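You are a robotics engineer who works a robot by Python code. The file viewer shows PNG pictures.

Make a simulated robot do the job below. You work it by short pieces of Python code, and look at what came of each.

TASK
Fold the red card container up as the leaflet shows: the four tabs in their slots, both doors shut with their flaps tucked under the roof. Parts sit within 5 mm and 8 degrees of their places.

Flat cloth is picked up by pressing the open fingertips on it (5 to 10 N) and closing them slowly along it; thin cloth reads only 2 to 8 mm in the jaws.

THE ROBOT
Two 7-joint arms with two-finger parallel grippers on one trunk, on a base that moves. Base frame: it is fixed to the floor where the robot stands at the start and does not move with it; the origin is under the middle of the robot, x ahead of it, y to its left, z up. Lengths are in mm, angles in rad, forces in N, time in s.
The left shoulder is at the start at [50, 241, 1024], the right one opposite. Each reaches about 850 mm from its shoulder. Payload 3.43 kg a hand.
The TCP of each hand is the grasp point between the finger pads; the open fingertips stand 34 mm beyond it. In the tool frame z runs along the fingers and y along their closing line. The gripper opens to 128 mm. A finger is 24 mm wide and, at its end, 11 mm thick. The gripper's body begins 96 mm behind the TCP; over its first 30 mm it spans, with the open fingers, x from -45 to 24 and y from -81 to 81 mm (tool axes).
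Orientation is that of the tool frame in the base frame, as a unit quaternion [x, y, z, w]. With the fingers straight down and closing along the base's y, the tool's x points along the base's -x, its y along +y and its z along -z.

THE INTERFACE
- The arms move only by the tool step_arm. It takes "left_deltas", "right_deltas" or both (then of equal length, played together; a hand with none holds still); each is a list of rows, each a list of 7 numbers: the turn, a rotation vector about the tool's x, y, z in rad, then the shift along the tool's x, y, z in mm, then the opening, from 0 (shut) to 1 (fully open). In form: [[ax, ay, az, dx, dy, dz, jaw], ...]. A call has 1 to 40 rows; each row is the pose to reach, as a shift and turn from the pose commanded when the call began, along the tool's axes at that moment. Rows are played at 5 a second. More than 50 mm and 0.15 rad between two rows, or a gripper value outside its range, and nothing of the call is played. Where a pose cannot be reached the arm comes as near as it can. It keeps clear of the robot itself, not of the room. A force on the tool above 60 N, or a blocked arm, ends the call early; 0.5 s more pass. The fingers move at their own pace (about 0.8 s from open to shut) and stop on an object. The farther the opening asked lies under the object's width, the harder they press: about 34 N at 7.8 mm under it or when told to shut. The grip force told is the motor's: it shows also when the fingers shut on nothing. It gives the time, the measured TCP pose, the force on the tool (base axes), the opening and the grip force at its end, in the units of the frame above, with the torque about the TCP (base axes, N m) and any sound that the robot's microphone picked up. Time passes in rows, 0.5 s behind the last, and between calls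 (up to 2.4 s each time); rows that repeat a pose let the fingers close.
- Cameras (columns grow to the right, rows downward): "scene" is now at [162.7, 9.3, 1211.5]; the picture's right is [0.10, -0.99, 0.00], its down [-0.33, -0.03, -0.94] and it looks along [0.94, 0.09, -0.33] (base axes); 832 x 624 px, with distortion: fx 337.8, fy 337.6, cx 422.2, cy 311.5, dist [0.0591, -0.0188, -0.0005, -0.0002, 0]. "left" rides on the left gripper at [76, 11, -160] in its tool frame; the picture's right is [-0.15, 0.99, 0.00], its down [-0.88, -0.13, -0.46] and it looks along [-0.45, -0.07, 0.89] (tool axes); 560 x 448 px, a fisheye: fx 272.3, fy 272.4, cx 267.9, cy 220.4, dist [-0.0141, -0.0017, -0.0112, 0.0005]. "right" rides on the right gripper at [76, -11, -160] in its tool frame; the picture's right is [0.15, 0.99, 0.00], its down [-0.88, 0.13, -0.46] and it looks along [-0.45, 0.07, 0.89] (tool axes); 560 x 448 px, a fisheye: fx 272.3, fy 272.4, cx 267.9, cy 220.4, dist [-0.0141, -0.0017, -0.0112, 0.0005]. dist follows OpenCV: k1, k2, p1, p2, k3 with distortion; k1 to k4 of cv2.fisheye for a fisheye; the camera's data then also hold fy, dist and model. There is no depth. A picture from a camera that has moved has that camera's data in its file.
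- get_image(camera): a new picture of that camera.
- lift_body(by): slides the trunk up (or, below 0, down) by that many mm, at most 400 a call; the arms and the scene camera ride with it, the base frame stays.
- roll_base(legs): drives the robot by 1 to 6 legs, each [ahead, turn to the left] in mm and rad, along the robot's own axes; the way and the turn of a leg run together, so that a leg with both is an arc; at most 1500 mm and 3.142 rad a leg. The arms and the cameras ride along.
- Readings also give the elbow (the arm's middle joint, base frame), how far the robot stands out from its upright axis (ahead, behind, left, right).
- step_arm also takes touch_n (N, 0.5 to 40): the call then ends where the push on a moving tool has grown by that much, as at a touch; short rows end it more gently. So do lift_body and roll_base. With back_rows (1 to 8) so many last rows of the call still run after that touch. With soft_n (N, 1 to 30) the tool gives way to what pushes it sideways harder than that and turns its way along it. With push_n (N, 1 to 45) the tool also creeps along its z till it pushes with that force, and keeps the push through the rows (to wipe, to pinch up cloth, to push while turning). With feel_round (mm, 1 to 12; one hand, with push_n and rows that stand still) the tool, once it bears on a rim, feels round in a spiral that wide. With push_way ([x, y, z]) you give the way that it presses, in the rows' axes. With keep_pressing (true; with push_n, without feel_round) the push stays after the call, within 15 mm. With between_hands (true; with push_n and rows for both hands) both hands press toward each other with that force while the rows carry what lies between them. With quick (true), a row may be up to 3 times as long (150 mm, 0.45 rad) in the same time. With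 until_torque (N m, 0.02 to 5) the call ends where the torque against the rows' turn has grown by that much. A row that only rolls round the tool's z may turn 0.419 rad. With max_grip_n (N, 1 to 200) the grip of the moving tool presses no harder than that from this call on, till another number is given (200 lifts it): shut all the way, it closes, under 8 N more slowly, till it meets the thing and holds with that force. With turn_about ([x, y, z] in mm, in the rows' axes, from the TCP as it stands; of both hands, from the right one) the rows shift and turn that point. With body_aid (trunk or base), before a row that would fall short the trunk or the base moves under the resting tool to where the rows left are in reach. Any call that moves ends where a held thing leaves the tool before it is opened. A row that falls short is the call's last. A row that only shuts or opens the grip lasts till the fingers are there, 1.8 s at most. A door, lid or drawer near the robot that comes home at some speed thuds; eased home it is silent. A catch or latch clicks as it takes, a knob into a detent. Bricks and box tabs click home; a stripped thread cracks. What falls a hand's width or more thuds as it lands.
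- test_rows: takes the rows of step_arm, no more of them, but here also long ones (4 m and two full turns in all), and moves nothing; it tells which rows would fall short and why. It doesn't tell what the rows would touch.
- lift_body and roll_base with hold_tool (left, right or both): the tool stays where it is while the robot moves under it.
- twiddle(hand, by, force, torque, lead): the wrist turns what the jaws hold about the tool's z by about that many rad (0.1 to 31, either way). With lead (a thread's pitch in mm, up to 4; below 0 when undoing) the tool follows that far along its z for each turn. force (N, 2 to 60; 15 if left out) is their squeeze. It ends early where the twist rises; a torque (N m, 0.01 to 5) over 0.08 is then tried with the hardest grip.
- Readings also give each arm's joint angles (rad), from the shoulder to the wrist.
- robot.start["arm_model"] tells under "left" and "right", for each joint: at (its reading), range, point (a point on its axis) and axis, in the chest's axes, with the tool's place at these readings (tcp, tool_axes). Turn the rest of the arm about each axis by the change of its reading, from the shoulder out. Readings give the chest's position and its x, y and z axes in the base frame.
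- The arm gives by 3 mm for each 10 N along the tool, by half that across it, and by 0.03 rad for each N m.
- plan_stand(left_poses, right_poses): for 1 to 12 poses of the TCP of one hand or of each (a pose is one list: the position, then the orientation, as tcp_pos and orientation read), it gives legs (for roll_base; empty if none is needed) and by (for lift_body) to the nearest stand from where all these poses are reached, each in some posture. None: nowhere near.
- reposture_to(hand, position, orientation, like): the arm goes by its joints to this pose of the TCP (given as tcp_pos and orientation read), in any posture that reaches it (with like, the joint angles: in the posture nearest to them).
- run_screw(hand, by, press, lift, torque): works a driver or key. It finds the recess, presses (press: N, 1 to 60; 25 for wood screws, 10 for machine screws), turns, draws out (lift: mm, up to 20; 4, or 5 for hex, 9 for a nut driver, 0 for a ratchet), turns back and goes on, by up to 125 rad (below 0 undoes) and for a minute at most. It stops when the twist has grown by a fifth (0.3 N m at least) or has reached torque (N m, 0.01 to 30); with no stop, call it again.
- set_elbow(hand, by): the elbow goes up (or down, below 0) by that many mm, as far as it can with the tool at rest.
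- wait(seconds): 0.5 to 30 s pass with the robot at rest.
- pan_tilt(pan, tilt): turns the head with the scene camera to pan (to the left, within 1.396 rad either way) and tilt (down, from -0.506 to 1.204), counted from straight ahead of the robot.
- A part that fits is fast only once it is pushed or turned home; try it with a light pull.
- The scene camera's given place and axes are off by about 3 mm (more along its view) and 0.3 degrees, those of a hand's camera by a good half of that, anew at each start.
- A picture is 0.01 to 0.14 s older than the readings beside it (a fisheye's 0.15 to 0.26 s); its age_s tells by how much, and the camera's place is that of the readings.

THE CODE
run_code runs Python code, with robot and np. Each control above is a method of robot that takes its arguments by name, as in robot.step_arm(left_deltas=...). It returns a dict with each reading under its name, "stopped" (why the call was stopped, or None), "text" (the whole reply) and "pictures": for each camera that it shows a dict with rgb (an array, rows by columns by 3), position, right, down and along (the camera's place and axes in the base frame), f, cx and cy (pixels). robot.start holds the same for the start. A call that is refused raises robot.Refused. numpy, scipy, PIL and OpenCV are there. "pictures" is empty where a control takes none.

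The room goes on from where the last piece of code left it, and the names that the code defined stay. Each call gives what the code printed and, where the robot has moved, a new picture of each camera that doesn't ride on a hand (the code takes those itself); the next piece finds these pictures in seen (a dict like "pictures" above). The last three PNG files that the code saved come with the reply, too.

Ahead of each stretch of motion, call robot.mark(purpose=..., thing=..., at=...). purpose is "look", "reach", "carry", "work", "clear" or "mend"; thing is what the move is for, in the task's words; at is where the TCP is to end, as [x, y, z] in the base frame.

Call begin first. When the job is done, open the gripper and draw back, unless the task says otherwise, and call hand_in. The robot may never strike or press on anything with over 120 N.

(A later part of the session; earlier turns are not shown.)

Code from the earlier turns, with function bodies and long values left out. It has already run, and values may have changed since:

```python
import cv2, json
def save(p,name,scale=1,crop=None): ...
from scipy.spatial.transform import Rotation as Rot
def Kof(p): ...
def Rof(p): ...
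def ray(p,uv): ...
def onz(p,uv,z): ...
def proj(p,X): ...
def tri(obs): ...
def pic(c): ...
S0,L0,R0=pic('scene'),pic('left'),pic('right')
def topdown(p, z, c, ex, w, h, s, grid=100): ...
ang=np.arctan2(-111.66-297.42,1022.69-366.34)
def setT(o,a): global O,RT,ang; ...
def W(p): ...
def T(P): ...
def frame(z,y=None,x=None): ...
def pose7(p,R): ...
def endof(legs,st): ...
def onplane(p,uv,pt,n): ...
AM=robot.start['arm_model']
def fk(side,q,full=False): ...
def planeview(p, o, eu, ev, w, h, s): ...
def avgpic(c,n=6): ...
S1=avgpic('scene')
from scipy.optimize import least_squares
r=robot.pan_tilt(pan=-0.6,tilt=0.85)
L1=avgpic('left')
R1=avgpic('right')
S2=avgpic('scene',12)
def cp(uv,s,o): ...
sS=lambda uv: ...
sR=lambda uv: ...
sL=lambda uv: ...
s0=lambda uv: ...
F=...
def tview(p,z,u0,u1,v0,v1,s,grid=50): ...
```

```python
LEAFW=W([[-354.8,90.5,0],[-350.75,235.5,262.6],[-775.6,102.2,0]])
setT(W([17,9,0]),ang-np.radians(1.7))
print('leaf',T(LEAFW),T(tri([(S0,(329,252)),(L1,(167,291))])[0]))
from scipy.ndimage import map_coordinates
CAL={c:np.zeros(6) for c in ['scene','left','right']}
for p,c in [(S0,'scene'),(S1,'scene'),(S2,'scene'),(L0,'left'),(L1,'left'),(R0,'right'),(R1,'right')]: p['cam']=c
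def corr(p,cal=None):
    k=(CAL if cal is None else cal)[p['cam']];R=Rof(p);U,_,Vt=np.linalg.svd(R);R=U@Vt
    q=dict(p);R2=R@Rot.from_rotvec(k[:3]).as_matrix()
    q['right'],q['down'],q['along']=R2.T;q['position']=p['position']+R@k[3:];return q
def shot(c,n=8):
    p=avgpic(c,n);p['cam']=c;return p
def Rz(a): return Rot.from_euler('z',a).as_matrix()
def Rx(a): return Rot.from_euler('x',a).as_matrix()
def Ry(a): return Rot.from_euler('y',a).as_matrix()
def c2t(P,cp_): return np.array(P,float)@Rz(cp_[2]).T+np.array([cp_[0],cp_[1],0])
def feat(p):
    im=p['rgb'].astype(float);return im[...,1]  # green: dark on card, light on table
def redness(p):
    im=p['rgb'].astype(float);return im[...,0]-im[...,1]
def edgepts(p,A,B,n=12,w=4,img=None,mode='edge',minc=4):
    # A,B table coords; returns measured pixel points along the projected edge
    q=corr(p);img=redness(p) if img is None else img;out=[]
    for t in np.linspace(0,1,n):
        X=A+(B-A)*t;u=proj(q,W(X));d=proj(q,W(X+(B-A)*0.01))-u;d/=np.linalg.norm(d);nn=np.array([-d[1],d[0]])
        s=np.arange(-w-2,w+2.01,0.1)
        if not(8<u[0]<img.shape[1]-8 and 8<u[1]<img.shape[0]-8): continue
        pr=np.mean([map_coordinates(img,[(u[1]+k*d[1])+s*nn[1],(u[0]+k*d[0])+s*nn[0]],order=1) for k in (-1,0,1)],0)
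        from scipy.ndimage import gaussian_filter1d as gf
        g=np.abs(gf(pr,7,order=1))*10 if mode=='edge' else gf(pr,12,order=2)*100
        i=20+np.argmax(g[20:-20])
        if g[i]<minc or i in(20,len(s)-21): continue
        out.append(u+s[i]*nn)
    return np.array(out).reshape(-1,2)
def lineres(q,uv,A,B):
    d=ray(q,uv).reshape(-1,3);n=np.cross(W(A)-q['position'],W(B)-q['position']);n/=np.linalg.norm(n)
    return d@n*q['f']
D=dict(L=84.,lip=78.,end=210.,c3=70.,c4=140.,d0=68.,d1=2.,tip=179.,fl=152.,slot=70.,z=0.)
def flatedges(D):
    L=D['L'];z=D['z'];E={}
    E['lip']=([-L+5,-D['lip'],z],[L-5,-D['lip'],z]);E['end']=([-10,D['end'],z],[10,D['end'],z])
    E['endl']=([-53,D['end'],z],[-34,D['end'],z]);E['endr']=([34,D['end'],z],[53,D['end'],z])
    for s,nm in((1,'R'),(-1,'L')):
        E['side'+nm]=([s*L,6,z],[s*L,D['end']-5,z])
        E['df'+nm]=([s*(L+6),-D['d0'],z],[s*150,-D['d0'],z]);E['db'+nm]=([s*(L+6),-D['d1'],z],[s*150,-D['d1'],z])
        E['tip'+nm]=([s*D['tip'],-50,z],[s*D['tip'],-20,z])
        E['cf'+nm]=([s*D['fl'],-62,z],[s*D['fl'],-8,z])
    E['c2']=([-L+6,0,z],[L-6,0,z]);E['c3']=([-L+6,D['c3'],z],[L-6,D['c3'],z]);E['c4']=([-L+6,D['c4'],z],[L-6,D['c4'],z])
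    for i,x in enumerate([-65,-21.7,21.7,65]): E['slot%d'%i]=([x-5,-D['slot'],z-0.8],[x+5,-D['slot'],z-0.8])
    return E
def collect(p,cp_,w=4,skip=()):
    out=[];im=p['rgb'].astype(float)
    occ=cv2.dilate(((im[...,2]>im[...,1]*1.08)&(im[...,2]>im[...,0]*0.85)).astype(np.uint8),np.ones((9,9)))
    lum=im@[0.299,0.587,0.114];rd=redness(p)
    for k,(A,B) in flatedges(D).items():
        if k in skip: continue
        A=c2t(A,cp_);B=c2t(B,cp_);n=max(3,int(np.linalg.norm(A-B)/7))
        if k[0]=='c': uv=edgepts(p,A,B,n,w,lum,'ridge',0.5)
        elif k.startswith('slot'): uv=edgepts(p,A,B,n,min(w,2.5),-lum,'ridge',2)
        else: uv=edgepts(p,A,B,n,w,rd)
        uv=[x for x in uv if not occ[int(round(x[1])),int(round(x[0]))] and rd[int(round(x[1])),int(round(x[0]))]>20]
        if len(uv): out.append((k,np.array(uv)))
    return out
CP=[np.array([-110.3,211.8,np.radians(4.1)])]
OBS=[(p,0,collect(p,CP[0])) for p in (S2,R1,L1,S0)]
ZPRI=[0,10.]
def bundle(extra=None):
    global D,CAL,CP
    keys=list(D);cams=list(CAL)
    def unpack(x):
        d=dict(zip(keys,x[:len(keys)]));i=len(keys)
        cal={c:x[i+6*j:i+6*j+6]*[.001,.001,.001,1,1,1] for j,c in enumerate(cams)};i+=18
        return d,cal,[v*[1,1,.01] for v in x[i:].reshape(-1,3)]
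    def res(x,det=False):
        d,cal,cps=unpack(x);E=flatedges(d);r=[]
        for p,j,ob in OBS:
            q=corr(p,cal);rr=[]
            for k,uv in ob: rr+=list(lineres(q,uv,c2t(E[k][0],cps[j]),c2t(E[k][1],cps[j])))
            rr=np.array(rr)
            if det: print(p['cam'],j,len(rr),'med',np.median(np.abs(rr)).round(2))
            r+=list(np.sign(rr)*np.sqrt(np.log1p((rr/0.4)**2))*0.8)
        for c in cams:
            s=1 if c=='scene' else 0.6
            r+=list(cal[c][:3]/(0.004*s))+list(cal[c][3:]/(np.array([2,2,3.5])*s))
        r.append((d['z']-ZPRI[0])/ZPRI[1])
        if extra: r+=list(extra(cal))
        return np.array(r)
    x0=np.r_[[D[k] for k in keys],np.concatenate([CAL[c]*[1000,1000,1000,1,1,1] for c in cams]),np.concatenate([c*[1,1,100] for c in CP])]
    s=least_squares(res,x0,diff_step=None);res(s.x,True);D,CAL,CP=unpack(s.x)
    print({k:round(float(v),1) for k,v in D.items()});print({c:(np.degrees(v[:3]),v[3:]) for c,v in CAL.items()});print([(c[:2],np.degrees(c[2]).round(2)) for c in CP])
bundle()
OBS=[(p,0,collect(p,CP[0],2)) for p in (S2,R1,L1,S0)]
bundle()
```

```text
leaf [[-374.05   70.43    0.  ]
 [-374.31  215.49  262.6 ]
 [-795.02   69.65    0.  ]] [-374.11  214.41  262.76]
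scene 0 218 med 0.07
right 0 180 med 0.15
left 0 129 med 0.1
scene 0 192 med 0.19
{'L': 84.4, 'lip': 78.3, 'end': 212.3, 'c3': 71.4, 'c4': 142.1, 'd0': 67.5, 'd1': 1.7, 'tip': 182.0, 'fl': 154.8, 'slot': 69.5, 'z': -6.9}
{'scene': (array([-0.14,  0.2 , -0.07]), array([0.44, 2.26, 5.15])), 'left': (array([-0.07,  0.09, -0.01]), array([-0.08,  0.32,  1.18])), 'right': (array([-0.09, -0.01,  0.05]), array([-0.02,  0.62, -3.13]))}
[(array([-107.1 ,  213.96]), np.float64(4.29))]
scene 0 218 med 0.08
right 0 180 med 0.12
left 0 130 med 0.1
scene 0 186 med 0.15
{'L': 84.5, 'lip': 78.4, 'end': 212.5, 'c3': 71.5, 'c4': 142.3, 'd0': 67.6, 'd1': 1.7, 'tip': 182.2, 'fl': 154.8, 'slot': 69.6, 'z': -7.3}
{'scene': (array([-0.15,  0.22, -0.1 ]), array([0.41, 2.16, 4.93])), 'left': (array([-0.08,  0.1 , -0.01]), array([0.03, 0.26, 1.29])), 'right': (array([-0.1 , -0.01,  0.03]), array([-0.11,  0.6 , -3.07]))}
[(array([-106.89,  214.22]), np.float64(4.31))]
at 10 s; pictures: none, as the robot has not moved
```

```python
ST=r
def chest(st=None,lift=0):
    st=st or ST
    return T(st['chest position'])+[0,0,lift],RT.T@np.array(st['chest axes']).T
def meas(side,st=None):
    st=st or ST
    return T(st[side+'_tcp_pos']),RT.T@Rot.from_quat(st[side+'_orientation']).as_matrix()
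def fkT(side,q,ch):
    P,R,pts,axs=fk(side,q,True);c,Rc=ch
    return c+Rc@P,Rc@R,pts@Rc.T+c,axs@Rc.T
def ik(side,p,R,q,ch,it=30,elb=None):
    q=np.array(q,float);lim=np.array(AM[side]['range'])
    for k in range(it):
        P,Rt,pts,axs=fkT(side,q,ch)
        e=np.r_[(p-P)/300,Rot.from_matrix(R@Rt.T).as_rotvec()]
        if np.linalg.norm(e)<1e-4 and (elb is None or k>8): break
        J=np.r_[np.cross(axs,P-pts).T/300,axs.T];w=np.ones(7)
        for _ in range(3):
            Jw=J*w;Ji=Jw.T@np.linalg.inv(Jw@Jw.T+1e-4*np.eye(6));dq=w*(Ji@e)
            if elb is not None and k<8:
                g=np.zeros(7);g[:3]=np.cross(axs[:3],pts[3]-pts[:3])@np.array(elb)/300
                dq+=w*((np.eye(7)-Ji@Jw)@(g*w))*0.3
            bad=((q+dq<lim[:,0])&(dq<0)&(q<=lim[:,0]+1e-6))|((q+dq>lim[:,1])&(dq>0)&(q>=lim[:,1]-1e-6))
            if not bad.any(): break
            w[bad]=0
        dq*=min(1,0.3/max(1e-9,np.abs(dq).max()));q=np.clip(q+dq,lim[:,0],lim[:,1])
    return q,np.linalg.norm(e)
def interp(a,b,t):
    return a[0]+(b[0]-a[0])*t,Rot.from_rotvec(Rot.from_matrix(b[1]@a[1].T).as_rotvec()*t).as_matrix()@a[1]
def leafdist(P):
    o=np.array([-374.,70.,0]);ev=np.array([0,145.,262.6]);Ln=np.linalg.norm(ev);ev/=Ln
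    d=np.atleast_2d(P)-o;a=np.clip(d[:,0],-421,0);b=np.clip(d@ev,0,Ln)
    return np.linalg.norm(d-np.c_[a,0*a,0*a]-b[:,None]*ev,axis=1)
def boxpts(x,y,z,n=5): return np.array(np.meshgrid(np.linspace(*x,n),np.linspace(*y,n),np.linspace(*z,n))).reshape(3,-1).T
def handpts(g): return np.r_[boxpts((-12,12),(g/2,g/2+11),(-6,34),3),boxpts((-12,12),(-g/2-11,-g/2),(-6,34),3),boxpts((-12,12),(g/2,g/2+18),(-96,-6),4),boxpts((-12,12),(-g/2-18,-g/2),(-96,-6),4),boxpts((-48,32),(-81,81),(-165,-96),7),boxpts((30,100),(-35,35),(-195,-145))]
def armclear(side,q,ch,g):
    P,R,pts,axs=fkT(side,q,ch);t=np.linspace(0,1,15)[:,None]
    return (leafdist(pts[1]+(pts[3]-pts[1])*t).min()-60,leafdist(pts[3]+(pts[5]-pts[3])*t).min()-50,leafdist(handpts(g)@R.T+P).min())
def cpose(p,R,cp_): return c2t(p,cp_),Rz(cp_[2])@R
def tippose(tip,R,cp_): return cpose(np.array(tip,float)-R[:,2]*34,R,cp_)
CPt=np.array([-90,190,np.radians(-25)])
for s in ['left','right']: print(s,meas(s)[0],fkT(s,ST[s+'_joint angles'],chest())[0],T(ST[s+'_elbow']))
def follow(side,poses,q,ch,n=12,g=40,elb=None,verbose=True):
    for a,b in zip(poses[:-1],poses[1:]):
        cl=[];em=0
        for t in np.linspace(0,1,n+1)[1:]:
            q,e=ik(side,*interp(a,b,t),q,ch,elb=elb);cl.append(armclear(side,q,ch,g));em=max(em,e)
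        if verbose: print(' q',q,'err %.3f'%em,'elbow',fkT(side,q,ch)[2][3].round(),'clr',np.min(cl,0).round() if side=='left' else '')
    return q
ZT=-7
for lift in (0,80):
  ch=chest(lift=lift)
  for nm,xdir,tilt in (('camout',[-1,0,0],8),('camin',[1,0,0],22)):
    tl=np.radians(tilt);Rl=frame([np.sin(tl),0,-np.cos(tl)],x=xdir)
    p0=meas('left');p0=(p0[0]+[0,0,lift],p0[1])
    print(lift,nm)
    follow('left',[p0,tippose([-135,-35,150],Rl,CP[0]),tippose([-135,-35,ZT],Rl,CP[0]),tippose([-135,-35,ZT],Rl,CPt)],ST['left_joint angles'],ch)
```

```text
left [-488.01  124.62  298.1 ] [-487.39  126.88  296.93] [-725.31    7.23  393.6 ]
right [-188.25  147.23  251.7 ] [-188.94  148.73  249.9 ] [ 70.67  78.67 347.5 ]
0 camout
 q [ 2.03  0.07 -1.39  1.46  2.02 -1.68 -0.03] err 0.000 elbow [-562.  119.  336.] clr [60. 70.  6.]
 q [ 1.8   0.12 -1.59  1.71  1.79 -1.41  0.07] err 0.000 elbow [-576.  145.  264.] clr [ 2. -1.  4.]
 q [ 1.74  0.04 -1.56  1.41  1.82 -1.5  -0.65] err 0.000 elbow [-550.  149.  245.] clr [-11. -38.   5.]
0 camin
 q [ 2.45  0.25 -1.92  1.68  2.53 -1.08  2.82] err 0.000 elbow [-615.   43.  424.] clr [170. 102.  19.]
 q [ 2.29  0.16 -2.15  1.9   2.31 -0.65  2.9 ] err 0.000 elbow [-591.   83.  388.] clr [122.   0.  12.]
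 q [ 1.99  0.13 -1.96  1.47  2.35 -1.07  2.19] err 0.000 elbow [-582.  129.  312.] clr [ 39. -48.   7.]
80 camout
 q [ 1.92  0.11 -1.49  1.62  1.92 -1.53  0.03] err 0.000 elbow [-573.  134.  381.] clr [83. 93. 22.]
 q [ 1.68  0.11 -1.72  1.73  1.65 -1.28  0.1 ] err 0.000 elbow [-573.  152.  305.] clr [17.  3.  4.]
 q [ 1.63  0.03 -1.68  1.43  1.73 -1.36 -0.65] err 0.000 elbow [-550.  153.  289.] clr [  7. -33.   5.]
80 camin
 q [ 2.34  0.24 -1.99  1.83  2.38 -0.88  2.89] err 0.000 elbow [-613.   67.  481.] clr [201. 102.  30.]
 q [ 2.16  0.07 -2.28  1.91  2.14 -0.46  3.  ] err 0.000 elbow [-565.  108.  436.] clr [143.   1.  12.]
 q [ 1.84  0.11 -2.03  1.48  2.24 -0.94  2.19] err 0.000 elbow [-576.  144.  348.] clr [ 51. -43.   7.]
at 10 s; pictures: none, as the robot has not moved
```

```python
HW=71.0
def chain(t2,t3,t4,l=(71,71),h0=0):
    a=np.radians([t2,t2+t3,t2+t3+t4])
    p=np.array([0,l[0]*np.cos(a[0])+l[1]*np.cos(a[1]),h0+l[0]*np.sin(a[0])+l[1]*np.sin(a[1])])
    return p,Rx(a[2])
Rg=frame([-1,0,0],x=[0,-1,0])
def foldpose(t,cp_,g=(84-26,35,0)):
    p,R=chain(*t,h0=ZT-1);return tippose(p+R@np.array(g),R@Rg,cp_)
KEY=[(0,0,0),(45,10,5),(90,20,10),(90,85,40),(90,85,95),(90,90,90)]
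import itertools
for yaw,u0,v0 in ((-12,-75,170),(-20,-80,172),(-30,-80,165),(-40,-80,155)):
  cp_=np.array([u0,v0,np.radians(yaw)])
  print('yaw',yaw,'tipcorner u',c2t([54,163,0],cp_)[0].round(),'plug',((np.array([[-150,60,0],[-197,50,0]])-[u0,v0,0])@Rz(cp_[2]))[:,:2].round().tolist())
  for lift in (0,70,140):
    ch=chest(lift=lift)
    q,e=ik('right',*foldpose(KEY[0],cp_),[1.2,0.8,-1.2,0.8,0,1.7,2.7],ch,100)
    q0=q.copy();em=e;j6=0
    for a_,b_ in zip(KEY[:-1],KEY[1:]):
        for t in np.linspace(0,1,6):
            q,e=ik('right',*foldpose(np.array(a_)*(1-t)+np.array(b_)*t,cp_),q,ch);em=max(em,e);j6=max(j6,q[5])
    print('  lift',lift,'R',q0,q,'err %.3f j6 %.2f'%(em,j6))
    best=[]
    for az,tilt,sp in itertools.product((180,215,250),(8,20,32),(0,45,90)):
        z=-np.array([np.cos(np.radians(az))*np.sin(np.radians(tilt)),np.sin(np.radians(az))*np.sin(np.radians(tilt)),np.cos(np.radians(tilt))])
        Rl=frame(z,x=[np.cos(np.radians(180+sp)),np.sin(np.radians(180+sp)),0])
        hp=(handpts(30)-[0,0,34])@Rl.T+[-138,-35,0];cl=-84-hp[:,0].max()
        if cl<15: continue
        for el in (None,[0,0,0.6]):
            ql,e=ik('left',*tippose([-138,-35,ZT],Rl,cp_),[1.8,0.12,-1.6,1.6,1.8,-1.4,0],ch,40,elb=el)
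            if e<0.005: best.append((round(min(armclear('left',ql,ch,30))),el is not None,az,tilt,sp,round(cl),round(ql[2],2)))
    best.sort(reverse=True);print('     L',[b_ for b_ in best if not b_[1]][:2],[b_ for b_ in best if b_[1]][:2])
```

```text
yaw -12 tipcorner u 12.0 plug [[-50.0, -123.0], [-94.0, -143.0]]
  lift 0 R [ 1.01  0.99 -1.31  0.68 -0.07  1.68  2.78] [ 1.66  1.91 -2.19  1.89 -0.08  1.33 -2.08] err 0.000 j6 1.68
     L [(23, False, 250, 20, 0, 22, np.float64(-1.66)), (20, False, 250, 32, 0, 30, np.float64(-1.73))] [(32, True, 215, 8, 0, 21, np.float64(-1.89)), (31, True, 250, 20, 0, 22, np.float64(-1.94))]
  lift 70 R [ 0.93  0.78 -1.17  0.32 -0.21  1.85  2.68] [ 0.69  0.66 -1.59  0.03  0.21  2.01 -2.35] err 0.972 j6 2.01
     L [(31, False, 250, 20, 0, 22, np.float64(-1.8)), (20, False, 250, 32, 0, 30, np.float64(-1.89))] [(32, True, 215, 8, 0, 21, np.float64(-2.01)), (31, True, 250, 20, 0, 22, np.float64(-2.07))]
  lift 140 R [ 0.79  0.78 -1.08  0.42 -0.25  1.76  2.62] [ 0.02  1.45 -1.01  1.53  0.13  1.38 -2.58] err 0.131 j6 1.89
     L [(31, False, 250, 20, 0, 22, np.float64(-1.94)), (21, False, 215, 8, 0, 21, np.float64(-1.83))] [(32, True, 215, 8, 0, 21, np.float64(-2.12)), (31, True, 250, 20, 0, 22, np.float64(-2.2))]
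yaw -20 tipcorner u 26.0 plug [[-27.0, -129.0], [-68.0, -155.0]]
  lift 0 R [ 0.9   1.19 -1.28  0.97  0.04  1.46  2.72] [ 1.98  2.2  -2.34  2.05 -0.32  1.22 -1.85] err 0.000 j6 1.46
     L [(10, False, 250, 20, 0, 22, np.float64(-1.65)), (0, False, 250, 32, 0, 30, np.float64(-1.72))] [(16, True, 215, 8, 0, 21, np.float64(-1.89)), (10, True, 250, 20, 0, 22, np.float64(-1.95))]
  lift 70 R [ 0.82  1.01 -1.3   0.7   0.04  1.58  2.61] [ 1.36  1.78 -2.28  1.89  0.17  1.19 -2.54] err 0.000 j6 1.58
     L [(10, False, 250, 20, 0, 22, np.float64(-1.78)), (0, False, 250, 32, 0, 30, np.float64(-1.87))] [(17, True, 215, 8, 0, 21, np.float64(-1.99)), (10, True, 250, 20, 0, 22, np.float64(-2.08))]
  lift 140 R [ 0.82  0.65 -1.11  0.04 -0.2   1.9   2.53] [ 0.48  0.6  -1.43  0.03  0.21  2.01 -2.5 ] err 0.855 j6 2.01
     L [(10, False, 250, 20, 0, 22, np.float64(-1.91)), (3, False, 215, 8, 0, 21, np.float64(-1.8))] [(17, True, 215, 8, 0, 21, np.float64(-2.1)), (12, True, 180, 8, 0, 25, np.float64(-2.06))]
yaw -30 tipcorner u 48.0 plug [[-8.0, -126.0], [-44.0, -158.0]]
  lift 0 R [ 0.73  1.42 -1.27  1.27  0.24  1.27  2.56] [ 2.11  2.57 -2.33  2.23 -0.6   1.18 -1.61] err 0.000 j6 1.27
     L [(2, False, 250, 20, 0, 22, np.float64(-1.62)), (0, False, 250, 32, 0, 30, np.float64(-1.68))] [(4, True, 250, 20, 0, 22, np.float64(-1.93)), (0, True, 250, 32, 0, 30, np.float64(-2.02))]
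  lift 70 R [ 0.63  1.26 -1.28  1.06  0.24  1.35  2.46] [ 1.75  2.11 -2.57  2.06 -0.06  1.01 -2.38] err 0.000 j6 1.35
     L [(4, False, 250, 20, 0, 22, np.float64(-1.75)), (0, False, 250, 32, 0, 30, np.float64(-1.83))] [(4, True, 250, 20, 0, 22, np.float64(-2.07)), (4, True, 215, 8, 0, 21, np.float64(-1.96))]
  lift 140 R [ 0.59  1.03 -1.28  0.73  0.22  1.49  2.41] [ 1.3   1.6  -2.57  1.87  0.52  1.16 -3.  ] err 0.031 j6 1.49
     L [(4, False, 250, 20, 0, 22, np.float64(-1.87)), (0, False, 250, 32, 0, 30, np.float64(-1.95))] [(12, True, 215, 8, 0, 21, np.float64(-2.06)), (4, True, 250, 20, 0, 22, np.float64(-2.19))]
yaw -40 tipcorner u 66.0 plug [[7.0, -118.0], [-22.0, -156.0]]
  lift 0 R [ 0.58  1.62 -1.33  1.52  0.52  1.16  2.31] [ 1.75  2.56 -2.36  2.39 -0.36  0.9  -1.99] err 0.066 j6 1.16
     L [(-7, False, 250, 32, 0, 30, np.float64(-1.64)), (-12, False, 250, 20, 0, 22, np.float64(-1.59))] [(5, True, 250, 20, 0, 22, np.float64(-1.89)), (2, True, 250, 32, 0, 30, np.float64(-1.99))]
  lift 70 R [ 0.46  1.45 -1.31  1.34  0.52  1.23  2.22] [ 1.44  2.04 -2.57  2.21  0.32  0.9  -2.87] err 0.000 j6 1.23
     L [(-5, False, 250, 32, 0, 30, np.float64(-1.77)), (-8, False, 250, 20, 0, 22, np.float64(-1.71))] [(8, True, 250, 20, 0, 22, np.float64(-2.02)), (3, True, 250, 32, 0, 30, np.float64(-2.12))]
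  lift 140 R [ 0.39  1.25 -1.3   1.08  0.49  1.32  2.19] [-1.15  1.2  -0.05  1.95  0.37  0.97 -3.  ] err 0.047 j6 1.32
     L [(-2, False, 250, 32, 0, 30, np.float64(-1.9)), (-4, False, 250, 20, 0, 22, np.float64(-1.83))] [(12, True, 250, 20, 0, 22, np.float64(-2.14)), (5, True, 215, 8, 0, 21, np.float64(-2.02))]
at 10 s; pictures: none, as the robot has not moved
```

```python
CMD={s:meas(s) for s in ('left','right')};JAW={'left':1.,'right':1.}
def torows(side,path):
    p0,R0_=CMD[side];rows=[];prev=np.zeros(3)
    for p,R,j in path:
        rv=Rot.from_matrix(R0_.T@R).as_rotvec();n=np.linalg.norm(rv)
        if n>1e-6:
            alt=rv*(1-2*np.pi/n)
            if np.linalg.norm(alt-prev)<np.linalg.norm(rv-prev): rv=alt
        prev=rv;rows.append([float(x) for x in np.r_[rv,R0_.T@(p-p0),np.clip(j,0,1)]])
    return rows
def report(r,sides=('left','right')):
    for s in sides:
        p,R=meas(s,r);e=Rot.from_matrix(R@CMD[s][1].T).as_rotvec()
        print(s,'p',p,'err',p-CMD[s][0],'rot',np.degrees(e),'F',np.array(r[s+'_contact_force'])@RT,'M',np.array(r[s+'_wrist_torque'])@RT,'w',r[s+'_gripper_width'],'gf',r[s+'_grip_force'])
        print('     q',r[s+'_joint angles'],'elbow',T(r[s+'_elbow']).round(),np.round(armclear(s,r[s+'_joint angles'],chest(r),r[s+'_gripper_width'])) if s=='left' else '')
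    ex=[l for l in r['text'].split('\n') if not l.startswith(('left_','right_','trunk tr','robot x','stands','chest','head'))]
    print('stopped',r['stopped'],ex,'chest z',r['chest position'][2])
def play(left=None,right=None,test=False,quiet=False,**kw):
    global ST
    P={k:list(v) for k,v in (('left',left),('right',right)) if v}
    n=max(len(v) for v in P.values())
    for k in P: P[k]+= [P[k][-1]]*(n-len(P[k]))
    args={k+'_deltas':torows(k,v) for k,v in P.items()}
    if test: print(robot.test_rows(**args)['text']);return
    r=robot.step_arm(**args,**kw);ST=r
    for k,v in P.items():
        JAW[k]=v[-1][2]
        if r['stopped'] or 'push_n' in kw or 'soft_n' in kw: CMD[k]=meas(k)
        else: CMD[k]=(v[-1][0],v[-1][1])
    if not quiet: report(r,list(P))
    return r
def ease(t): t=np.clip(t,0,1);return t*t*(3-2*t)
def trap(t,a=0.2):
    t=np.clip(t,0,1);v=1/(1-a)
    return np.where(t<a,v*t*t/(2*a),np.where(t>1-a,1-v*(1-t)**2/(2*a),v*(t-a/2)))
def sample(f,mm=35,rad=0.14,nmin=2,n=None,a=0.2):
    # f(s)->(p,R,jaw), s in 0..1 ; even pace along the path with soft start and end
    ss=np.linspace(0,1,201);P=[f(s) for s in ss]
    c=np.r_[0,np.cumsum([max(np.linalg.norm(b[0]-a_[0])/mm,np.linalg.norm(Rot.from_matrix(b[1]@a_[1].T).as_rotvec())/rad,abs(b[2]-a_[2])/0.25,1e-6) for a_,b in zip(P[:-1],P[1:])])]
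    if n is None:
        a=min(a,2.5/max(c[-1],1e-3));n=max(nmin,int(np.ceil(c[-1]/(1-a))))
    else: a=min(a,2.5/n)
    return [f(float(np.interp(trap(i/n,a)*c[-1],c,ss))) for i in range(1,n+1)]
def bez(pts,s):
    pts=[np.array(p,float) for p in pts]
    while len(pts)>1: pts=[a_*(1-s)+b_*s for a_,b_ in zip(pts[:-1],pts[1:])]
    return pts[0]
def curve(side,goal,jaw=None,via=(),rspan=(0,1),jspan=(0,1),start=None):
    a_=start or CMD[side];j0=JAW[side] if start is None or len(start)<3 else start[2];j1=j0 if jaw is None else jaw
    sp=lambda s,r_:float(np.clip((s-r_[0])/(r_[1]-r_[0]),0,1))
    return lambda s:(bez([a_[0],*via,goal[0]],s),interp(a_,goal,sp(s,rspan))[1],j0+(j1-j0)*sp(s,jspan))
def sim(side,path,q=None,elb=None,every=4):
    q=ST[side+'_joint angles'] if q is None else q;ch=chest();cl=[]
    for i,(p,R,j) in enumerate(path):
        q,e=ik(side,p,R,q,ch,elb=elb);c=armclear(side,q,ch,j*128);cl.append(c)
        hp=handpts(j*128)@R.T+p;m=(hp[:,0]<5)&(hp[:,1]>0)
        if i%every==0 or i==len(path)-1 or e>0.003: print(i,p.round(),q,'e%.3f'%e,'elb',fkT(side,q,ch)[2][3].round(),np.round(c) if side=='left' else '','zmin',hp[m,2].min().round() if m.any() else None)
    print('min clr',np.min(cl,0).round());return q
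CPt=np.array([-65,155,np.radians(-12)])
tl=np.radians(8);Rl=frame([np.sin(tl),0,-np.cos(tl)],x=[-1,0,0])
gR=foldpose((0,0,0),CPt)
qR0=np.array(ST['right_joint angles']);qR1,e=ik('right',*gR,[1.0,1.0,-1.3,0.7,0,1.7,2.7],chest(),100);print(qR1,e)
off=CMD['right'][0]-fkT('right',qR0,chest())[0];offR=CMD['right'][1]@fkT('right',qR0,chest())[1].T
def fR(s):
    q=qR0+(qR1-qR0)*s;q[6]=qR0[6]+(qR1[6]-qR0[6])*min(1,s/0.9)
    P,R,_,_=fkT('right',q,chest());return P+off*(1-s),Rot.from_rotvec(Rot.from_matrix(offR).as_rotvec()*(1-s)).as_matrix()@R,1+(36/128-1)*min(1,s*2)
pr=sample(fR,40,0.148);print(len(pr))
sim('right',pr)
gL=tippose([-138,-35,ZT+25],Rl,CP[0])
pl=sample(curve('left',gL,36/128,via=[[-330,100,300],[-215,160,300]],rspan=(0.1,0.9),jspan=(0,0.5)),n=len(pr))
ql=sim('left',pl)
sim('left',[(*tippose([-138,-35,ZT],Rl,c),0.28) for c in (CP[0],CPt)],ql)
```

```text
[ 1.    1.04 -1.33  0.73 -0.04  1.68  2.76] 1.7014916463988913e-05
45
0 [-188.  148.  251.] [ 2.16  0.55 -1.32  1.69 -0.94  2.01 -1.77] e0.000 elb [ 71.  79. 349.]  zmin 216.0
4 [-187.  156.  238.] [ 2.13  0.6  -1.42  1.62 -0.83  1.94 -1.41] e0.000 elb [ 84.  78. 337.]  zmin 200.0
8 [-183.  169.  224.] [ 2.1   0.65 -1.53  1.53 -0.7   1.87 -1.  ] e0.000 elb [ 97.  77. 324.]  zmin 179.0
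12 [-177.  184.  210.] [ 2.07  0.69 -1.66  1.44 -0.56  1.82 -0.6 ] e0.000 elb [107.  76. 311.]  zmin 155.0
16 [-168.  201.  195.] [ 2.03  0.73 -1.78  1.36 -0.41  1.79 -0.2 ] e0.000 elb [116.  75. 298.]  zmin 140.0
20 [-155.  221.  178.] [ 1.99  0.76 -1.91  1.27 -0.26  1.77  0.2 ] e0.000 elb [123.  75. 284.]  zmin 129.0
24 [-136.  242.  158.] [ 1.94  0.78 -2.04  1.19 -0.11  1.76  0.6 ] e0.000 elb [130.  75. 269.]  zmin 118.0
28 [-113.  262.  135.] [ 1.88  0.8  -2.16  1.11  0.05  1.76  1.01] e0.000 elb [135.  74. 253.]  zmin 89.0
32 [-83. 281. 107.] [ 1.82  0.82 -2.28  1.02  0.21  1.76  1.43] e0.000 elb [141.  73. 234.]  zmin 71.0
36 [-47. 297.  75.] [ 1.74  0.85 -2.38  0.94  0.37  1.77  1.87] e0.000 elb [148.  69. 214.]  zmin 42.0
40 [ -4. 307.  40.] [ 1.64  0.88 -2.47  0.85  0.52  1.78  2.33] e0.000 elb [155.  63. 192.]  zmin 3.0
44 [ 62. 309.  -8.] [ 1.48  0.95 -2.49  0.73  0.67  1.77  2.48] e0.000 elb [170.  43. 160.]  zmin None
min clr [355. 248. 114.]
0 [-486.  124.  298.] [ 2.45  0.64 -1.56  1.63  2.36 -2.01  1.19] e0.000 elb [-725.    7.  394.] [186. 194.  69.] zmin 264.0
4 [-444.  120.  298.] [ 2.45  0.53 -1.56  1.6   2.39 -1.96  1.25] e0.000 elb [-697.   17.  408.] [186. 195.  73.] zmin 264.0
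8 [-401.  119.  297.] [ 2.42  0.43 -1.51  1.57  2.38 -1.92  1.14] e0.000 elb [-667.   31.  413.] [177. 187.  65.] zmin 262.0
12 [-362.  121.  293.] [ 2.39  0.33 -1.47  1.52  2.35 -1.88  1.01] e0.000 elb [-638.   45.  414.] [167. 177.  55.] zmin 258.0
16 [-328.  127.  284.] [ 2.35  0.24 -1.44  1.47  2.31 -1.85  0.86] e0.000 elb [-612.   59.  409.] [154. 164.  49.] zmin 249.0
20 [-298.  134.  270.] [ 2.3   0.17 -1.42  1.44  2.26 -1.81  0.7 ] e0.000 elb [-590.   72.  401.] [139. 149.  67.] zmin 234.0
24 [-274.  142.  248.] [ 2.23  0.12 -1.41  1.43  2.2  -1.77  0.54] e0.000 elb [-575.   85.  387.] [120. 130.  79.] zmin 213.0
28 [-256.  150.  218.] [ 2.16  0.09 -1.41  1.46  2.13 -1.71  0.37] e0.000 elb [-566.   99.  369.] [ 97. 107.  63.] zmin 182.0
32 [-245.  158.  177.] [ 2.07  0.08 -1.43  1.51  2.05 -1.64  0.21] e0.000 elb [-564.  114.  344.] [70. 80. 65.] zmin 142.0
36 [-241.  164.  131.] [ 1.97  0.09 -1.46  1.58  1.97 -1.57  0.06] e0.000 elb [-568.  128.  317.] [43. 53. 27.] zmin 95.0
40 [-243.  167.   84.] [ 1.9   0.11 -1.52  1.65  1.9  -1.49  0.04] e0.000 elb [-574.  136.  294.] [24. 26.  8.] zmin 49.0
44 [-247.  169.   52.] [ 1.85  0.13 -1.57  1.69  1.84 -1.44  0.06] e0.000 elb [-579.  141.  279.] [13. 10.  3.] zmin 16.0
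min clr [13. 10.  2.]
0 [-247.  169.   27.] [ 1.81  0.13 -1.61  1.72  1.8  -1.39  0.07] e0.000 elb [-579.  144.  267.] [ 4. -1.  2.] zmin -9.0
1 [-212.  150.   27.] [ 1.79  0.02 -1.58  1.63  1.81 -1.42 -0.18] e0.000 elb [-544.  146.  261.] [-1.  4. 39.] zmin -9.0
min clr [-1. -1.  2.]
at 10 s; pictures: none, as the robot has not moved
```

```python
def holdpose(cp_,tilt,dz=0,xe=-144):
    tl=np.radians(tilt);R=frame([np.sin(tl),0,-np.cos(tl)],x=[-1,0,0])
    return cpose(np.array([xe,-35,ZT+dz])-R@[12,0,34],R,cp_)
gR1=(gR[0]+[-5,-5,60],gR[1])
qR1,e=ik('right',*gR1,[1.3,1.0,-1.6,0.7,0,1.7,2.7],chest(),100);print(qR1,e)
def fR(s):
    q=qR0+(qR1-qR0)*s
    P,R,_,_=fkT('right',q,chest());return P+off*(1-s),Rot.from_rotvec(Rot.from_matrix(offR).as_rotvec()*(1-s)).as_matrix()@R,1+(36/128-1)*min(1,s*2)
pr=sample(fR,40,0.148,n=40)
print(max(np.linalg.norm(Rot.from_matrix(b[1]@a_[1].T).as_rotvec()) for a_,b in zip(pr[:-1],pr[1:])))
sim('right',pr,every=8)
gL=holdpose(CP[0],1,110)
pl=sample(curve('left',gL,36/128,via=[[-330,100,300],[-235,160,300]],rspan=(0.1,1),jspan=(0,0.5)),n=len(pr))
ql=sim('left',pl,every=8)
sim('left',[(*holdpose(c,t),0.28) for c,t in ((CP[0],1),(CPt,10))],ql)
sim('left',[(*holdpose(c,t),0.28) for c,t in ((CP[0],1),(CPt,10))],ql,elb=[0,0,0.5])
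play(pl,pr,test=True)
```

```text
[ 1.25  1.19 -1.6   0.96  0.09  1.58  2.8 ] 5.29629454081446e-07
0.16224179977335865
0 [-188.  148.  251.] [ 2.15  0.55 -1.32  1.69 -0.94  2.01 -1.76] e0.000 elb [ 71.  79. 348.]  zmin 216.0
8 [-176.  165.  218.] [ 2.09  0.69 -1.56  1.54 -0.65  1.86 -0.9 ] e0.000 elb [107.  72. 318.]  zmin 171.0
16 [-153.  198.  190.] [ 2.03  0.81 -1.84  1.39 -0.33  1.76 -0.01] e0.000 elb [135.  62. 289.]  zmin 141.0
24 [-106.  244.  155.] [ 1.95  0.9  -2.13  1.23 -0.    1.71  0.89] e0.000 elb [157.  50. 260.]  zmin 122.0
32 [-25. 288. 101.] [ 1.85  0.99 -2.39  1.08  0.33  1.68  1.83] e0.000 elb [176.  34. 229.]  zmin 69.0
39 [ 57. 304.  52.] [ 1.76  1.06 -2.56  0.96  0.56  1.66  2.56] e0.000 elb [191.  16. 207.]  zmin None
min clr [355. 248. 114.]
0 [-486.  124.  298.] [ 2.45  0.64 -1.56  1.63  2.36 -2.01  1.19] e0.000 elb [-725.    7.  394.] [186. 194.  69.] zmin 264.0
8 [-401.  119.  298.] [ 2.43  0.41 -1.52  1.55  2.39 -1.93  1.15] e0.000 elb [-664.   32.  414.] [178. 188.  67.] zmin 264.0
16 [-326.  128.  288.] [ 2.35  0.19 -1.45  1.4   2.32 -1.9   0.86] e0.000 elb [-598.   59.  412.] [156. 166.  52.] zmin 254.0
24 [-272.  145.  258.] [ 2.26  0.04 -1.42  1.3   2.22 -1.87  0.52] e0.000 elb [-550.   81.  393.] [126. 136.  80.] zmin 224.0
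32 [-242.  162.  200.] [ 2.12 -0.03 -1.44  1.33  2.09 -1.78  0.19] e0.000 elb [-531.  105.  358.] [86. 96. 82.] zmin 166.0
39 [-236.  169.  137.] [ 2.   -0.02 -1.48  1.43  1.99 -1.69 -0.02] e0.000 elb [-534.  124.  325.] [50. 59. 42.] zmin 103.0
min clr [50. 59. 42.]
0 [-236.  169.   27.] [ 1.84  0.   -1.63  1.58  1.84 -1.5   0.05] e0.000 elb [-540.  143.  275.] [ 9.  3. 32.] zmin -7.0
1 [-207.  149.   29.] [ 1.78  0.03 -1.56  1.64  1.81 -1.4  -0.18] e0.000 elb [-548.  147.  257.] [-3.  2. 37.] zmin -7.0
min clr [-3.  2. 32.]
0 [-236.  169.   27.] [ 2.08 -0.04 -1.87  1.58  2.1  -1.26 -0.05] e0.000 elb [-527.  116.  339.] [65. 27. 32.] zmin -7.0
1 [-207.  149.   29.] [ 2.21 -0.06 -1.99  1.64  2.31 -1.   -0.41] e0.000 elb [-521.   96.  370.] [100.  42.  37.] zmin -7.0
min clr [65. 27. 32.]
every row is in reach
at 10 s; pictures: scene
```

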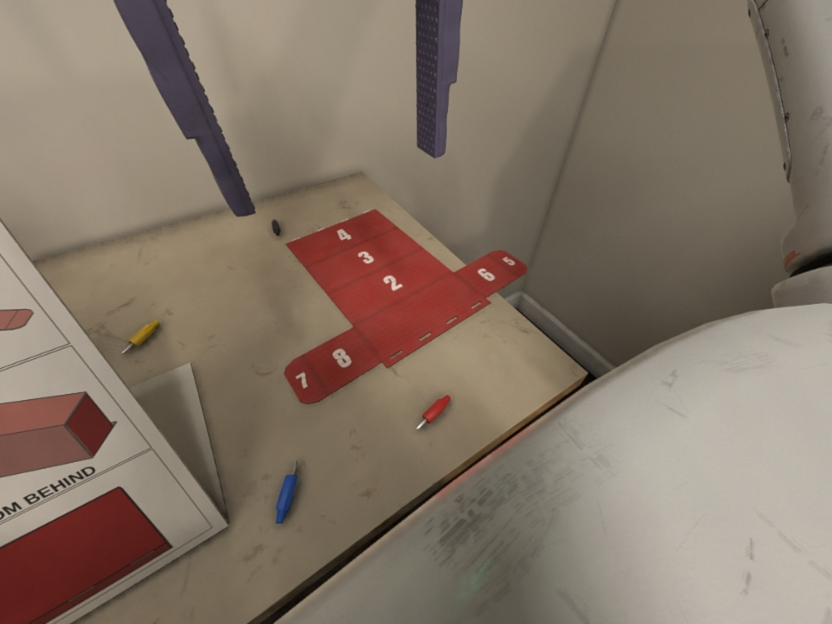

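```python
def mark(purpose,thing,p): robot.mark(purpose=purpose,thing=thing,at=[float(x) for x in W(p)])
pr=sample(lambda s:fR(s*0.66),40,0.145);print(len(pr))
gL=holdpose(CP[0],1,165)
pl=sample(curve('left',gL,36/128,via=[[-330,100,300],[-245,160,290]],rspan=(0.1,1),jspan=(0,0.5)),n=len(pr))
sim('left',pl,every=50)
mark('reach','red card container (door 8 and wall 4)',gL[0])
r=play(pl,pr)
L2=shot('left');S3=shot('scene');R2=shot('right');save(L2,'a.png',2);save(R2,'b.png',2)
```

```text
31
0 [-485.  124.  298.] [ 2.45  0.63 -1.56  1.63  2.36 -2.01  1.19] e0.000 elb [-725.    8.  394.] [185. 193.  69.] zmin 264.0
30 [-236.  169.  192.] [ 2.08 -0.05 -1.41  1.3   2.04 -1.8  -0.06] e0.000 elb [-524.  111.  347.] [74. 84. 82.] zmin 158.0
min clr [74. 84. 50.]
left p [-236.27  169.22  191.2 ] err [ 0.22 -0.14 -1.  ] rot [ 0.3   0.28 -0.11] F [ 0.55 -0.11  0.4 ] M [-0.02  0.02 -0.02] w 36.1 gf 0.1
     q [2.082, -0.051, -1.422, 1.299, 2.04, -1.792, -0.068] elbow [-522.  110.  348.] [76. 86. 82.]
right p [-98.68 250.18 147.  ] err [-0.8   0.2  -1.96] rot [ 0.01  0.19 -0.02] F [ 0.39 -0.58  0.1 ] M [-0.04  0.01 -0.01] w 35.3 gf 0.1
     q [1.918, 0.911, -2.14, 1.21, 0.033, 1.702, 1.004] elbow [157.  52. 255.] 
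stopped None ['time_s: 16.1', "left joints allow a turn about the tool's z of: [2.967, -3.491]", "right joints allow a turn about the tool's z of: [2.094, -4.363]"] chest z 1025.1
at 16 s; pictures: scene, a.png, b.png
```

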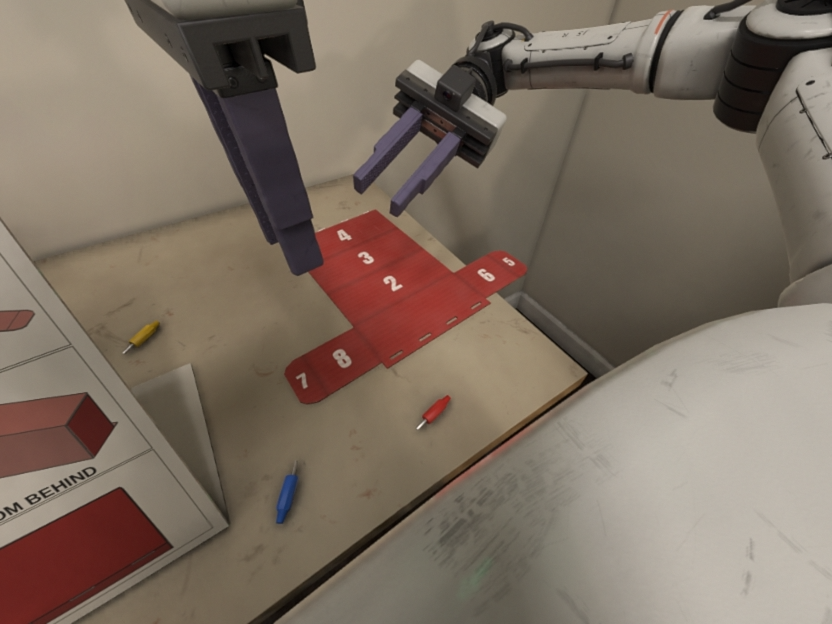

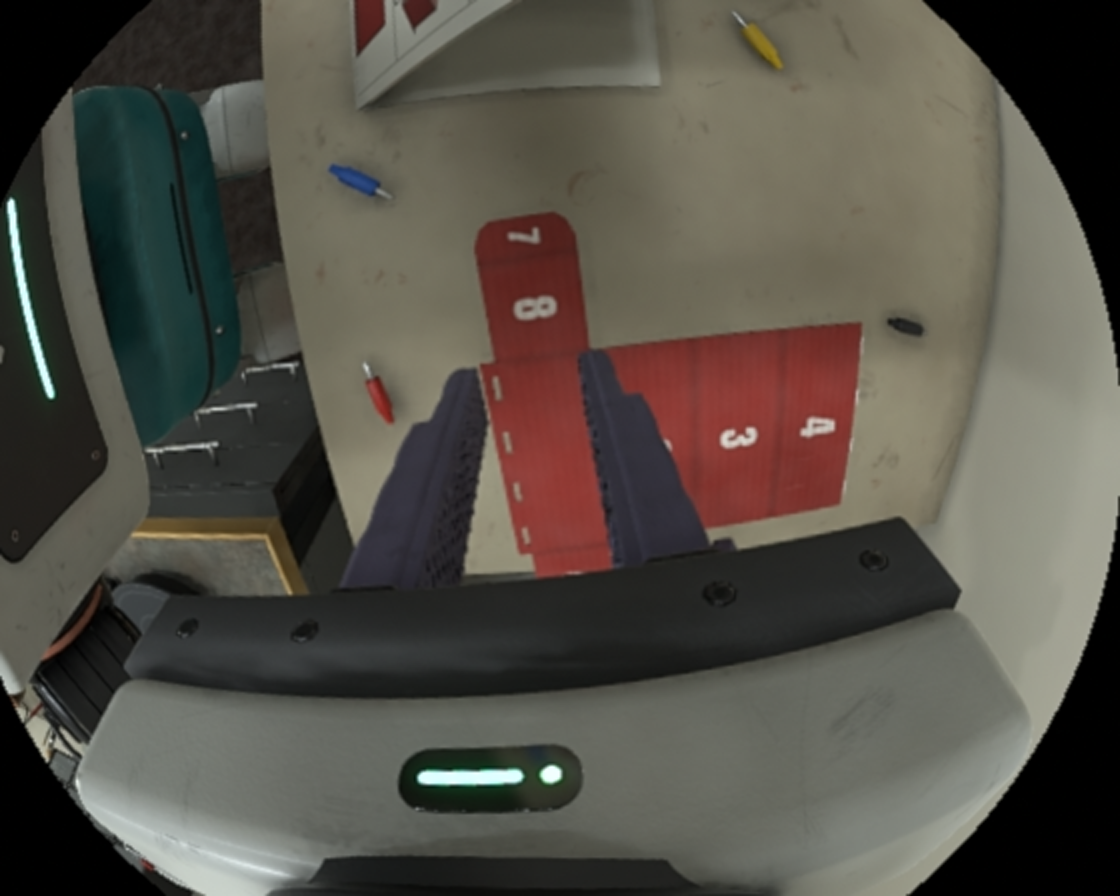

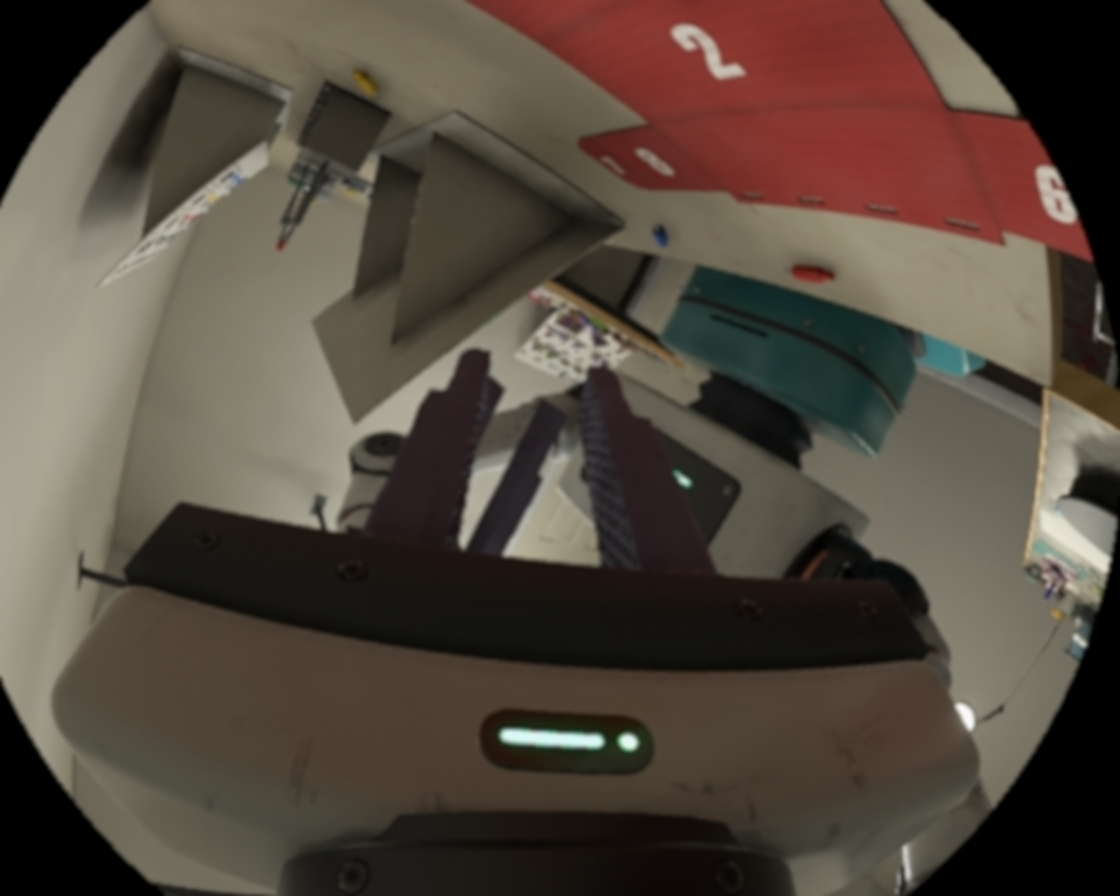

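```python
OBS+=[(p,0,collect(p,CP[0],4)) for p in (L2,S3)]+[(R2,0,collect(R2,CP[0],7,skip=('cfL','tipL','sideR','dbR','slot0','slot1','slot2','slot3')))]
bundle()
ZT=D['z']
def swivel(side,q,dz):
    ch=chest();P,R,pts,_=fkT(side,q,ch);z0=pts[3][2]
    for i in range(200):
        q2,e=ik(side,P,R,q,ch,elb=[0,0,0.05*np.sign(dz)]);z=fkT(side,q2,ch)[2][3][2];q=q2
        if abs(z-z0)>=abs(dz): break
    print('swivel',round(z-z0),q);return q
for dz in (60,90):
    ql=swivel('left',np.array(ST['left_joint angles']),dz)
    sim('left',sample(curve('left',holdpose(CP[0],1)))+[(*holdpose(CPt,10),0.28)],ql,every=20)
gR=foldpose((0,0,0),CPt)
pr=sample(curve('right',gR,via=[[0,295,110],gR[0]+[5,0,70]],rspan=(0,0.85)),40,0.145)
qr=sim('right',pr)
def keypath(keys):
    keys=np.array(keys,float);return lambda s:[np.interp(s*(len(keys)-1),np.arange(len(keys)),keys[:,i]) for i in range(keys.shape[1])]
kp=keypath(KEY);pf=sample(lambda s:(*foldpose(kp(s),CPt),0),20,0.12);print(len(pf))
sim('right',pf,qr)
```

```text
scene 0 218 med 0.07
right 0 180 med 0.14
left 0 130 med 0.11
scene 0 186 med 0.15
left 0 145 med 0.08
scene 0 197 med 0.07
right 0 77 med 0.12
{'L': 84.6, 'lip': 78.5, 'end': 212.8, 'c3': 71.6, 'c4': 142.6, 'd0': 67.6, 'd1': 1.6, 'tip': 182.3, 'fl': 154.9, 'slot': 69.7, 'z': -8.0}
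{'scene': (array([-0.19,  0.22, -0.05]), array([-0.97,  2.51,  4.81])), 'left': (array([-0.09,  0.  ,  0.05]), array([1.84, 0.48, 3.31])), 'right': (array([-0.17,  0.07,  0.05]), array([ 0.39,  0.58, -2.64]))}
[(array([-108.19,  214.82]), np.float64(4.24))]
swivel 62 [ 2.36 -0.06 -1.79  1.3   2.4  -1.56 -0.24]
0 [-237.  169.  178.] [ 2.35 -0.05 -1.8   1.34  2.39 -1.52 -0.23] e0.000 elb [-523.   66.  408.] [148. 124.  69.] zmin 144.0
6 [-207.  149.   28.] [ 2.1  -0.02 -1.89  1.64  2.17 -1.08 -0.33] e0.000 elb [-532.  113.  346.] [72. 32. 37.] zmin -8.0
min clr [72. 32. 31.]
swivel 90 [ 2.52 -0.11 -2.    1.3   2.62 -1.46 -0.38]
0 [-237.  169.  178.] [ 2.51 -0.1  -2.01  1.34  2.62 -1.42 -0.37] e0.000 elb [-507.   31.  437.] [192. 138.  69.] zmin 144.0
6 [-207.  149.   28.] [ 2.28 -0.1  -2.07  1.64  2.43 -0.93 -0.49] e0.000 elb [-509.   82.  387.] [122.  50.  37.] zmin -8.0
min clr [122.  50.  31.]
0 [-95. 251. 148.] [ 1.92  0.91 -2.14  1.2   0.04  1.71  1.02] e0.000 elb [160.  49. 254.]  zmin 120.0
4 [-41. 274. 123.] [ 1.77  0.88 -2.22  0.94  0.23  1.88  1.33] e0.000 elb [154.  61. 225.]  zmin 105.0
8 [ 11. 293.  90.] [ 1.61  0.88 -2.3   0.73  0.44  1.96  1.79] e0.000 elb [155.  63. 191.]  zmin 63.0
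12 [ 47. 304.  51.] [ 1.55  0.95 -2.38  0.73  0.57  1.86  2.24] e0.000 elb [169.  46. 177.]  zmin None
16 [ 62. 309.  -2.] [ 1.48  0.96 -2.45  0.74  0.64  1.76  2.5 ] e0.000 elb [173.  39. 163.]  zmin None
17 [ 62. 309.  -9.] [ 1.45  0.95 -2.44  0.72  0.65  1.77  2.49] e0.000 elb [170.  42. 157.]  zmin None
min clr [357. 456. 251.]
43
0 [ 62. 309.  -6.] [ 1.47  0.96 -2.44  0.73  0.64  1.76  2.47] e0.000 elb [172.  40. 160.]  zmin None
4 [ 59. 297.  55.] [ 1.72  1.12 -2.44  0.99  0.47  1.64  2.17] e0.000 elb [199.   2. 203.]  zmin None
8 [ 51. 258. 115.] [ 2.01  1.36 -2.39  1.3   0.23  1.49  1.89] e0.000 elb [228. -69. 214.]  zmin None
12 [ 39. 200. 154.] [ 2.2   1.66 -2.27  1.59 -0.04  1.4   1.69] e0.000 elb [ 239. -147.  177.]  zmin 142.0
16 [ 24. 131. 165.] [ 2.27  1.95 -2.14  1.84 -0.24  1.4   1.45] e0.000 elb [ 224. -214.  123.]  zmin 150.0
20 [ 13.  79. 150.] [ 2.35  2.18 -2.11  1.99 -0.36  1.47  1.11] e0.000 elb [ 194. -256.   73.]  zmin 134.0
24 [  7.  53. 122.] [ 2.45  2.36 -2.15  2.04 -0.49  1.58  0.71] e0.000 elb [ 160. -270.   27.]  zmin 108.0
28 [ 4. 39. 87.] [ 2.58  2.53 -2.19  2.04 -0.62  1.71  0.29] e0.000 elb [ 122. -268.  -18.]  zmin 75.0
32 [ 4. 38. 50.] [ 2.55  2.57 -2.26  1.99 -0.68  1.74 -0.3 ] e0.000 elb [ 113. -276.  -21.]  zmin 34.0
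36 [ 7. 50. 38.] [ 2.61  2.57 -2.31  1.94 -0.72  1.75 -0.79] e0.000 elb [ 112. -264.  -28.]  zmin 22.0
40 [10. 65. 33.] [ 2.68  2.57 -2.34  1.89 -0.76  1.77 -1.23] e0.000 elb [ 111. -246.  -37.]  zmin 21.0
42 [10. 66. 27.] [ 2.68  2.57 -2.35  1.88 -0.77  1.77 -1.3 ] e0.000 elb [ 111. -246.  -37.]  zmin 15.0
min clr [357. 505. 346.]
at 16 s; pictures: none, as the robot has not moved
```

```python
q1=corr(S1)
bfl=T(onz(q1,(511,323),808));print('booth front left',bfl,'top',onplane(q1,(528,233),bfl,[0,1,0]),'t2 corner',T(onz(q1,(470,360),808)),'turntable',T(onz(q1,(555,345),835)),'primer top',onplane(q1,(650,308),T(onz(q1,(640,358),808)),[1,0,0]))
def bdist(P,lo,hi): return np.linalg.norm(np.maximum(0,np.maximum(np.array(lo)-P,P-np.array(hi))),axis=-1)
def rclear(q,ch,g=30):
    P,R,pts,_=fkT('right',q,ch);t=np.linspace(0,1,12)[:,None]
    A=np.r_[pts[1]+(pts[3]-pts[1])*t,pts[3]+(pts[5]-pts[3])*t];H=handpts(g)@R.T+P
    f=lambda X:min(bdist(X,[-80,-1500,-60],[600,-125,-15]).min(),bdist(X,[0,-400,-60],[190,-170,20]).min(),bdist(X,[220,-480,-20],[600,-150,260]).min(),bdist(X,[90,-530,-20],[170,-450,130]).min())
    return min(f(A)-60,f(H))
def simq(side,path,q):
    ch=chest();Q=[];E=[]
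    for p,R,j in path:
        q,e=ik(side,p,R,q,ch);Q.append(q);E.append(e)
    return np.array(Q),np.array(E)
for dz in (-60,-100,-140,-180,-220):
    q=swivel('right',np.array(ST['right_joint angles']),dz)
    Q,E=simq('right',pr+pf,q)
    print(dz,'err',E.max().round(3),'clear',round(min(rclear(x,chest()) for x in Q)),'grasp',Q[len(pr)-1],'end',Q[-1],'elb',fkT('right',Q[-1],chest())[2][3].round(),'j6max',Q[:,5].max().round(2))
```

```text
booth front left [ 238.69 -153.95  -22.  ] top [ 338.85 -153.95  250.2 ] t2 corner [ -63.19 -135.64  -22.  ] turntable [  73.75 -310.32    5.  ] primer top [ 162.34 -494.    110.05]
swivel -60 [ 1.56  0.97 -1.52  1.21 -0.26  1.73  1.23]
-60 err 0.0 clear -60 grasp [ 1.22  1.03 -1.84  0.72  0.26  1.7   2.63] end [ 2.46  2.38 -2.41  1.88 -0.61  1.6  -1.5 ] elb [ 154. -270.   18.] j6max 1.92
swivel -101 [ 1.32  0.93 -1.11  1.21 -0.44  1.78  1.37]
-100 err 0.0 clear -60 grasp [ 1.03  1.04 -1.4   0.72  0.    1.69  2.74] end [ 1.94  2.05 -2.33  1.88 -0.24  1.41 -1.93] elb [ 213. -261.  136.] j6max 1.93
swivel -142 [ 1.11  0.83 -0.71  1.21 -0.64  1.87  1.52]
-140 err 0.0 clear -60 grasp [ 0.84  1.   -0.96  0.72 -0.27  1.7   2.84] end [ 1.38  1.89 -2.02  1.88 -0.01  1.37 -2.2 ] elb [ 230. -227.  202.] j6max 1.97
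swivel -181 [ 0.98  0.66 -0.34  1.21 -0.87  2.    1.68]
-180 err 0.0 clear -60 grasp [ 0.76  0.96 -0.72  0.72 -0.43  1.72  2.9 ] end [ 1.16  1.87 -1.86  1.88  0.06  1.37 -2.27] elb [ 232. -214.  219.] j6max 2.01
swivel -182 [ 0.98  0.66 -0.32  1.21 -0.88  2.01  1.68]
-220 err 0.0 clear -60 grasp [ 0.76  0.96 -0.72  0.72 -0.43  1.72  2.9 ] end [ 1.16  1.87 -1.86  1.88  0.06  1.37 -2.27] elb [ 232. -214.  219.] j6max 2.01
at 16 s; pictures: none, as the robot has not moved
```

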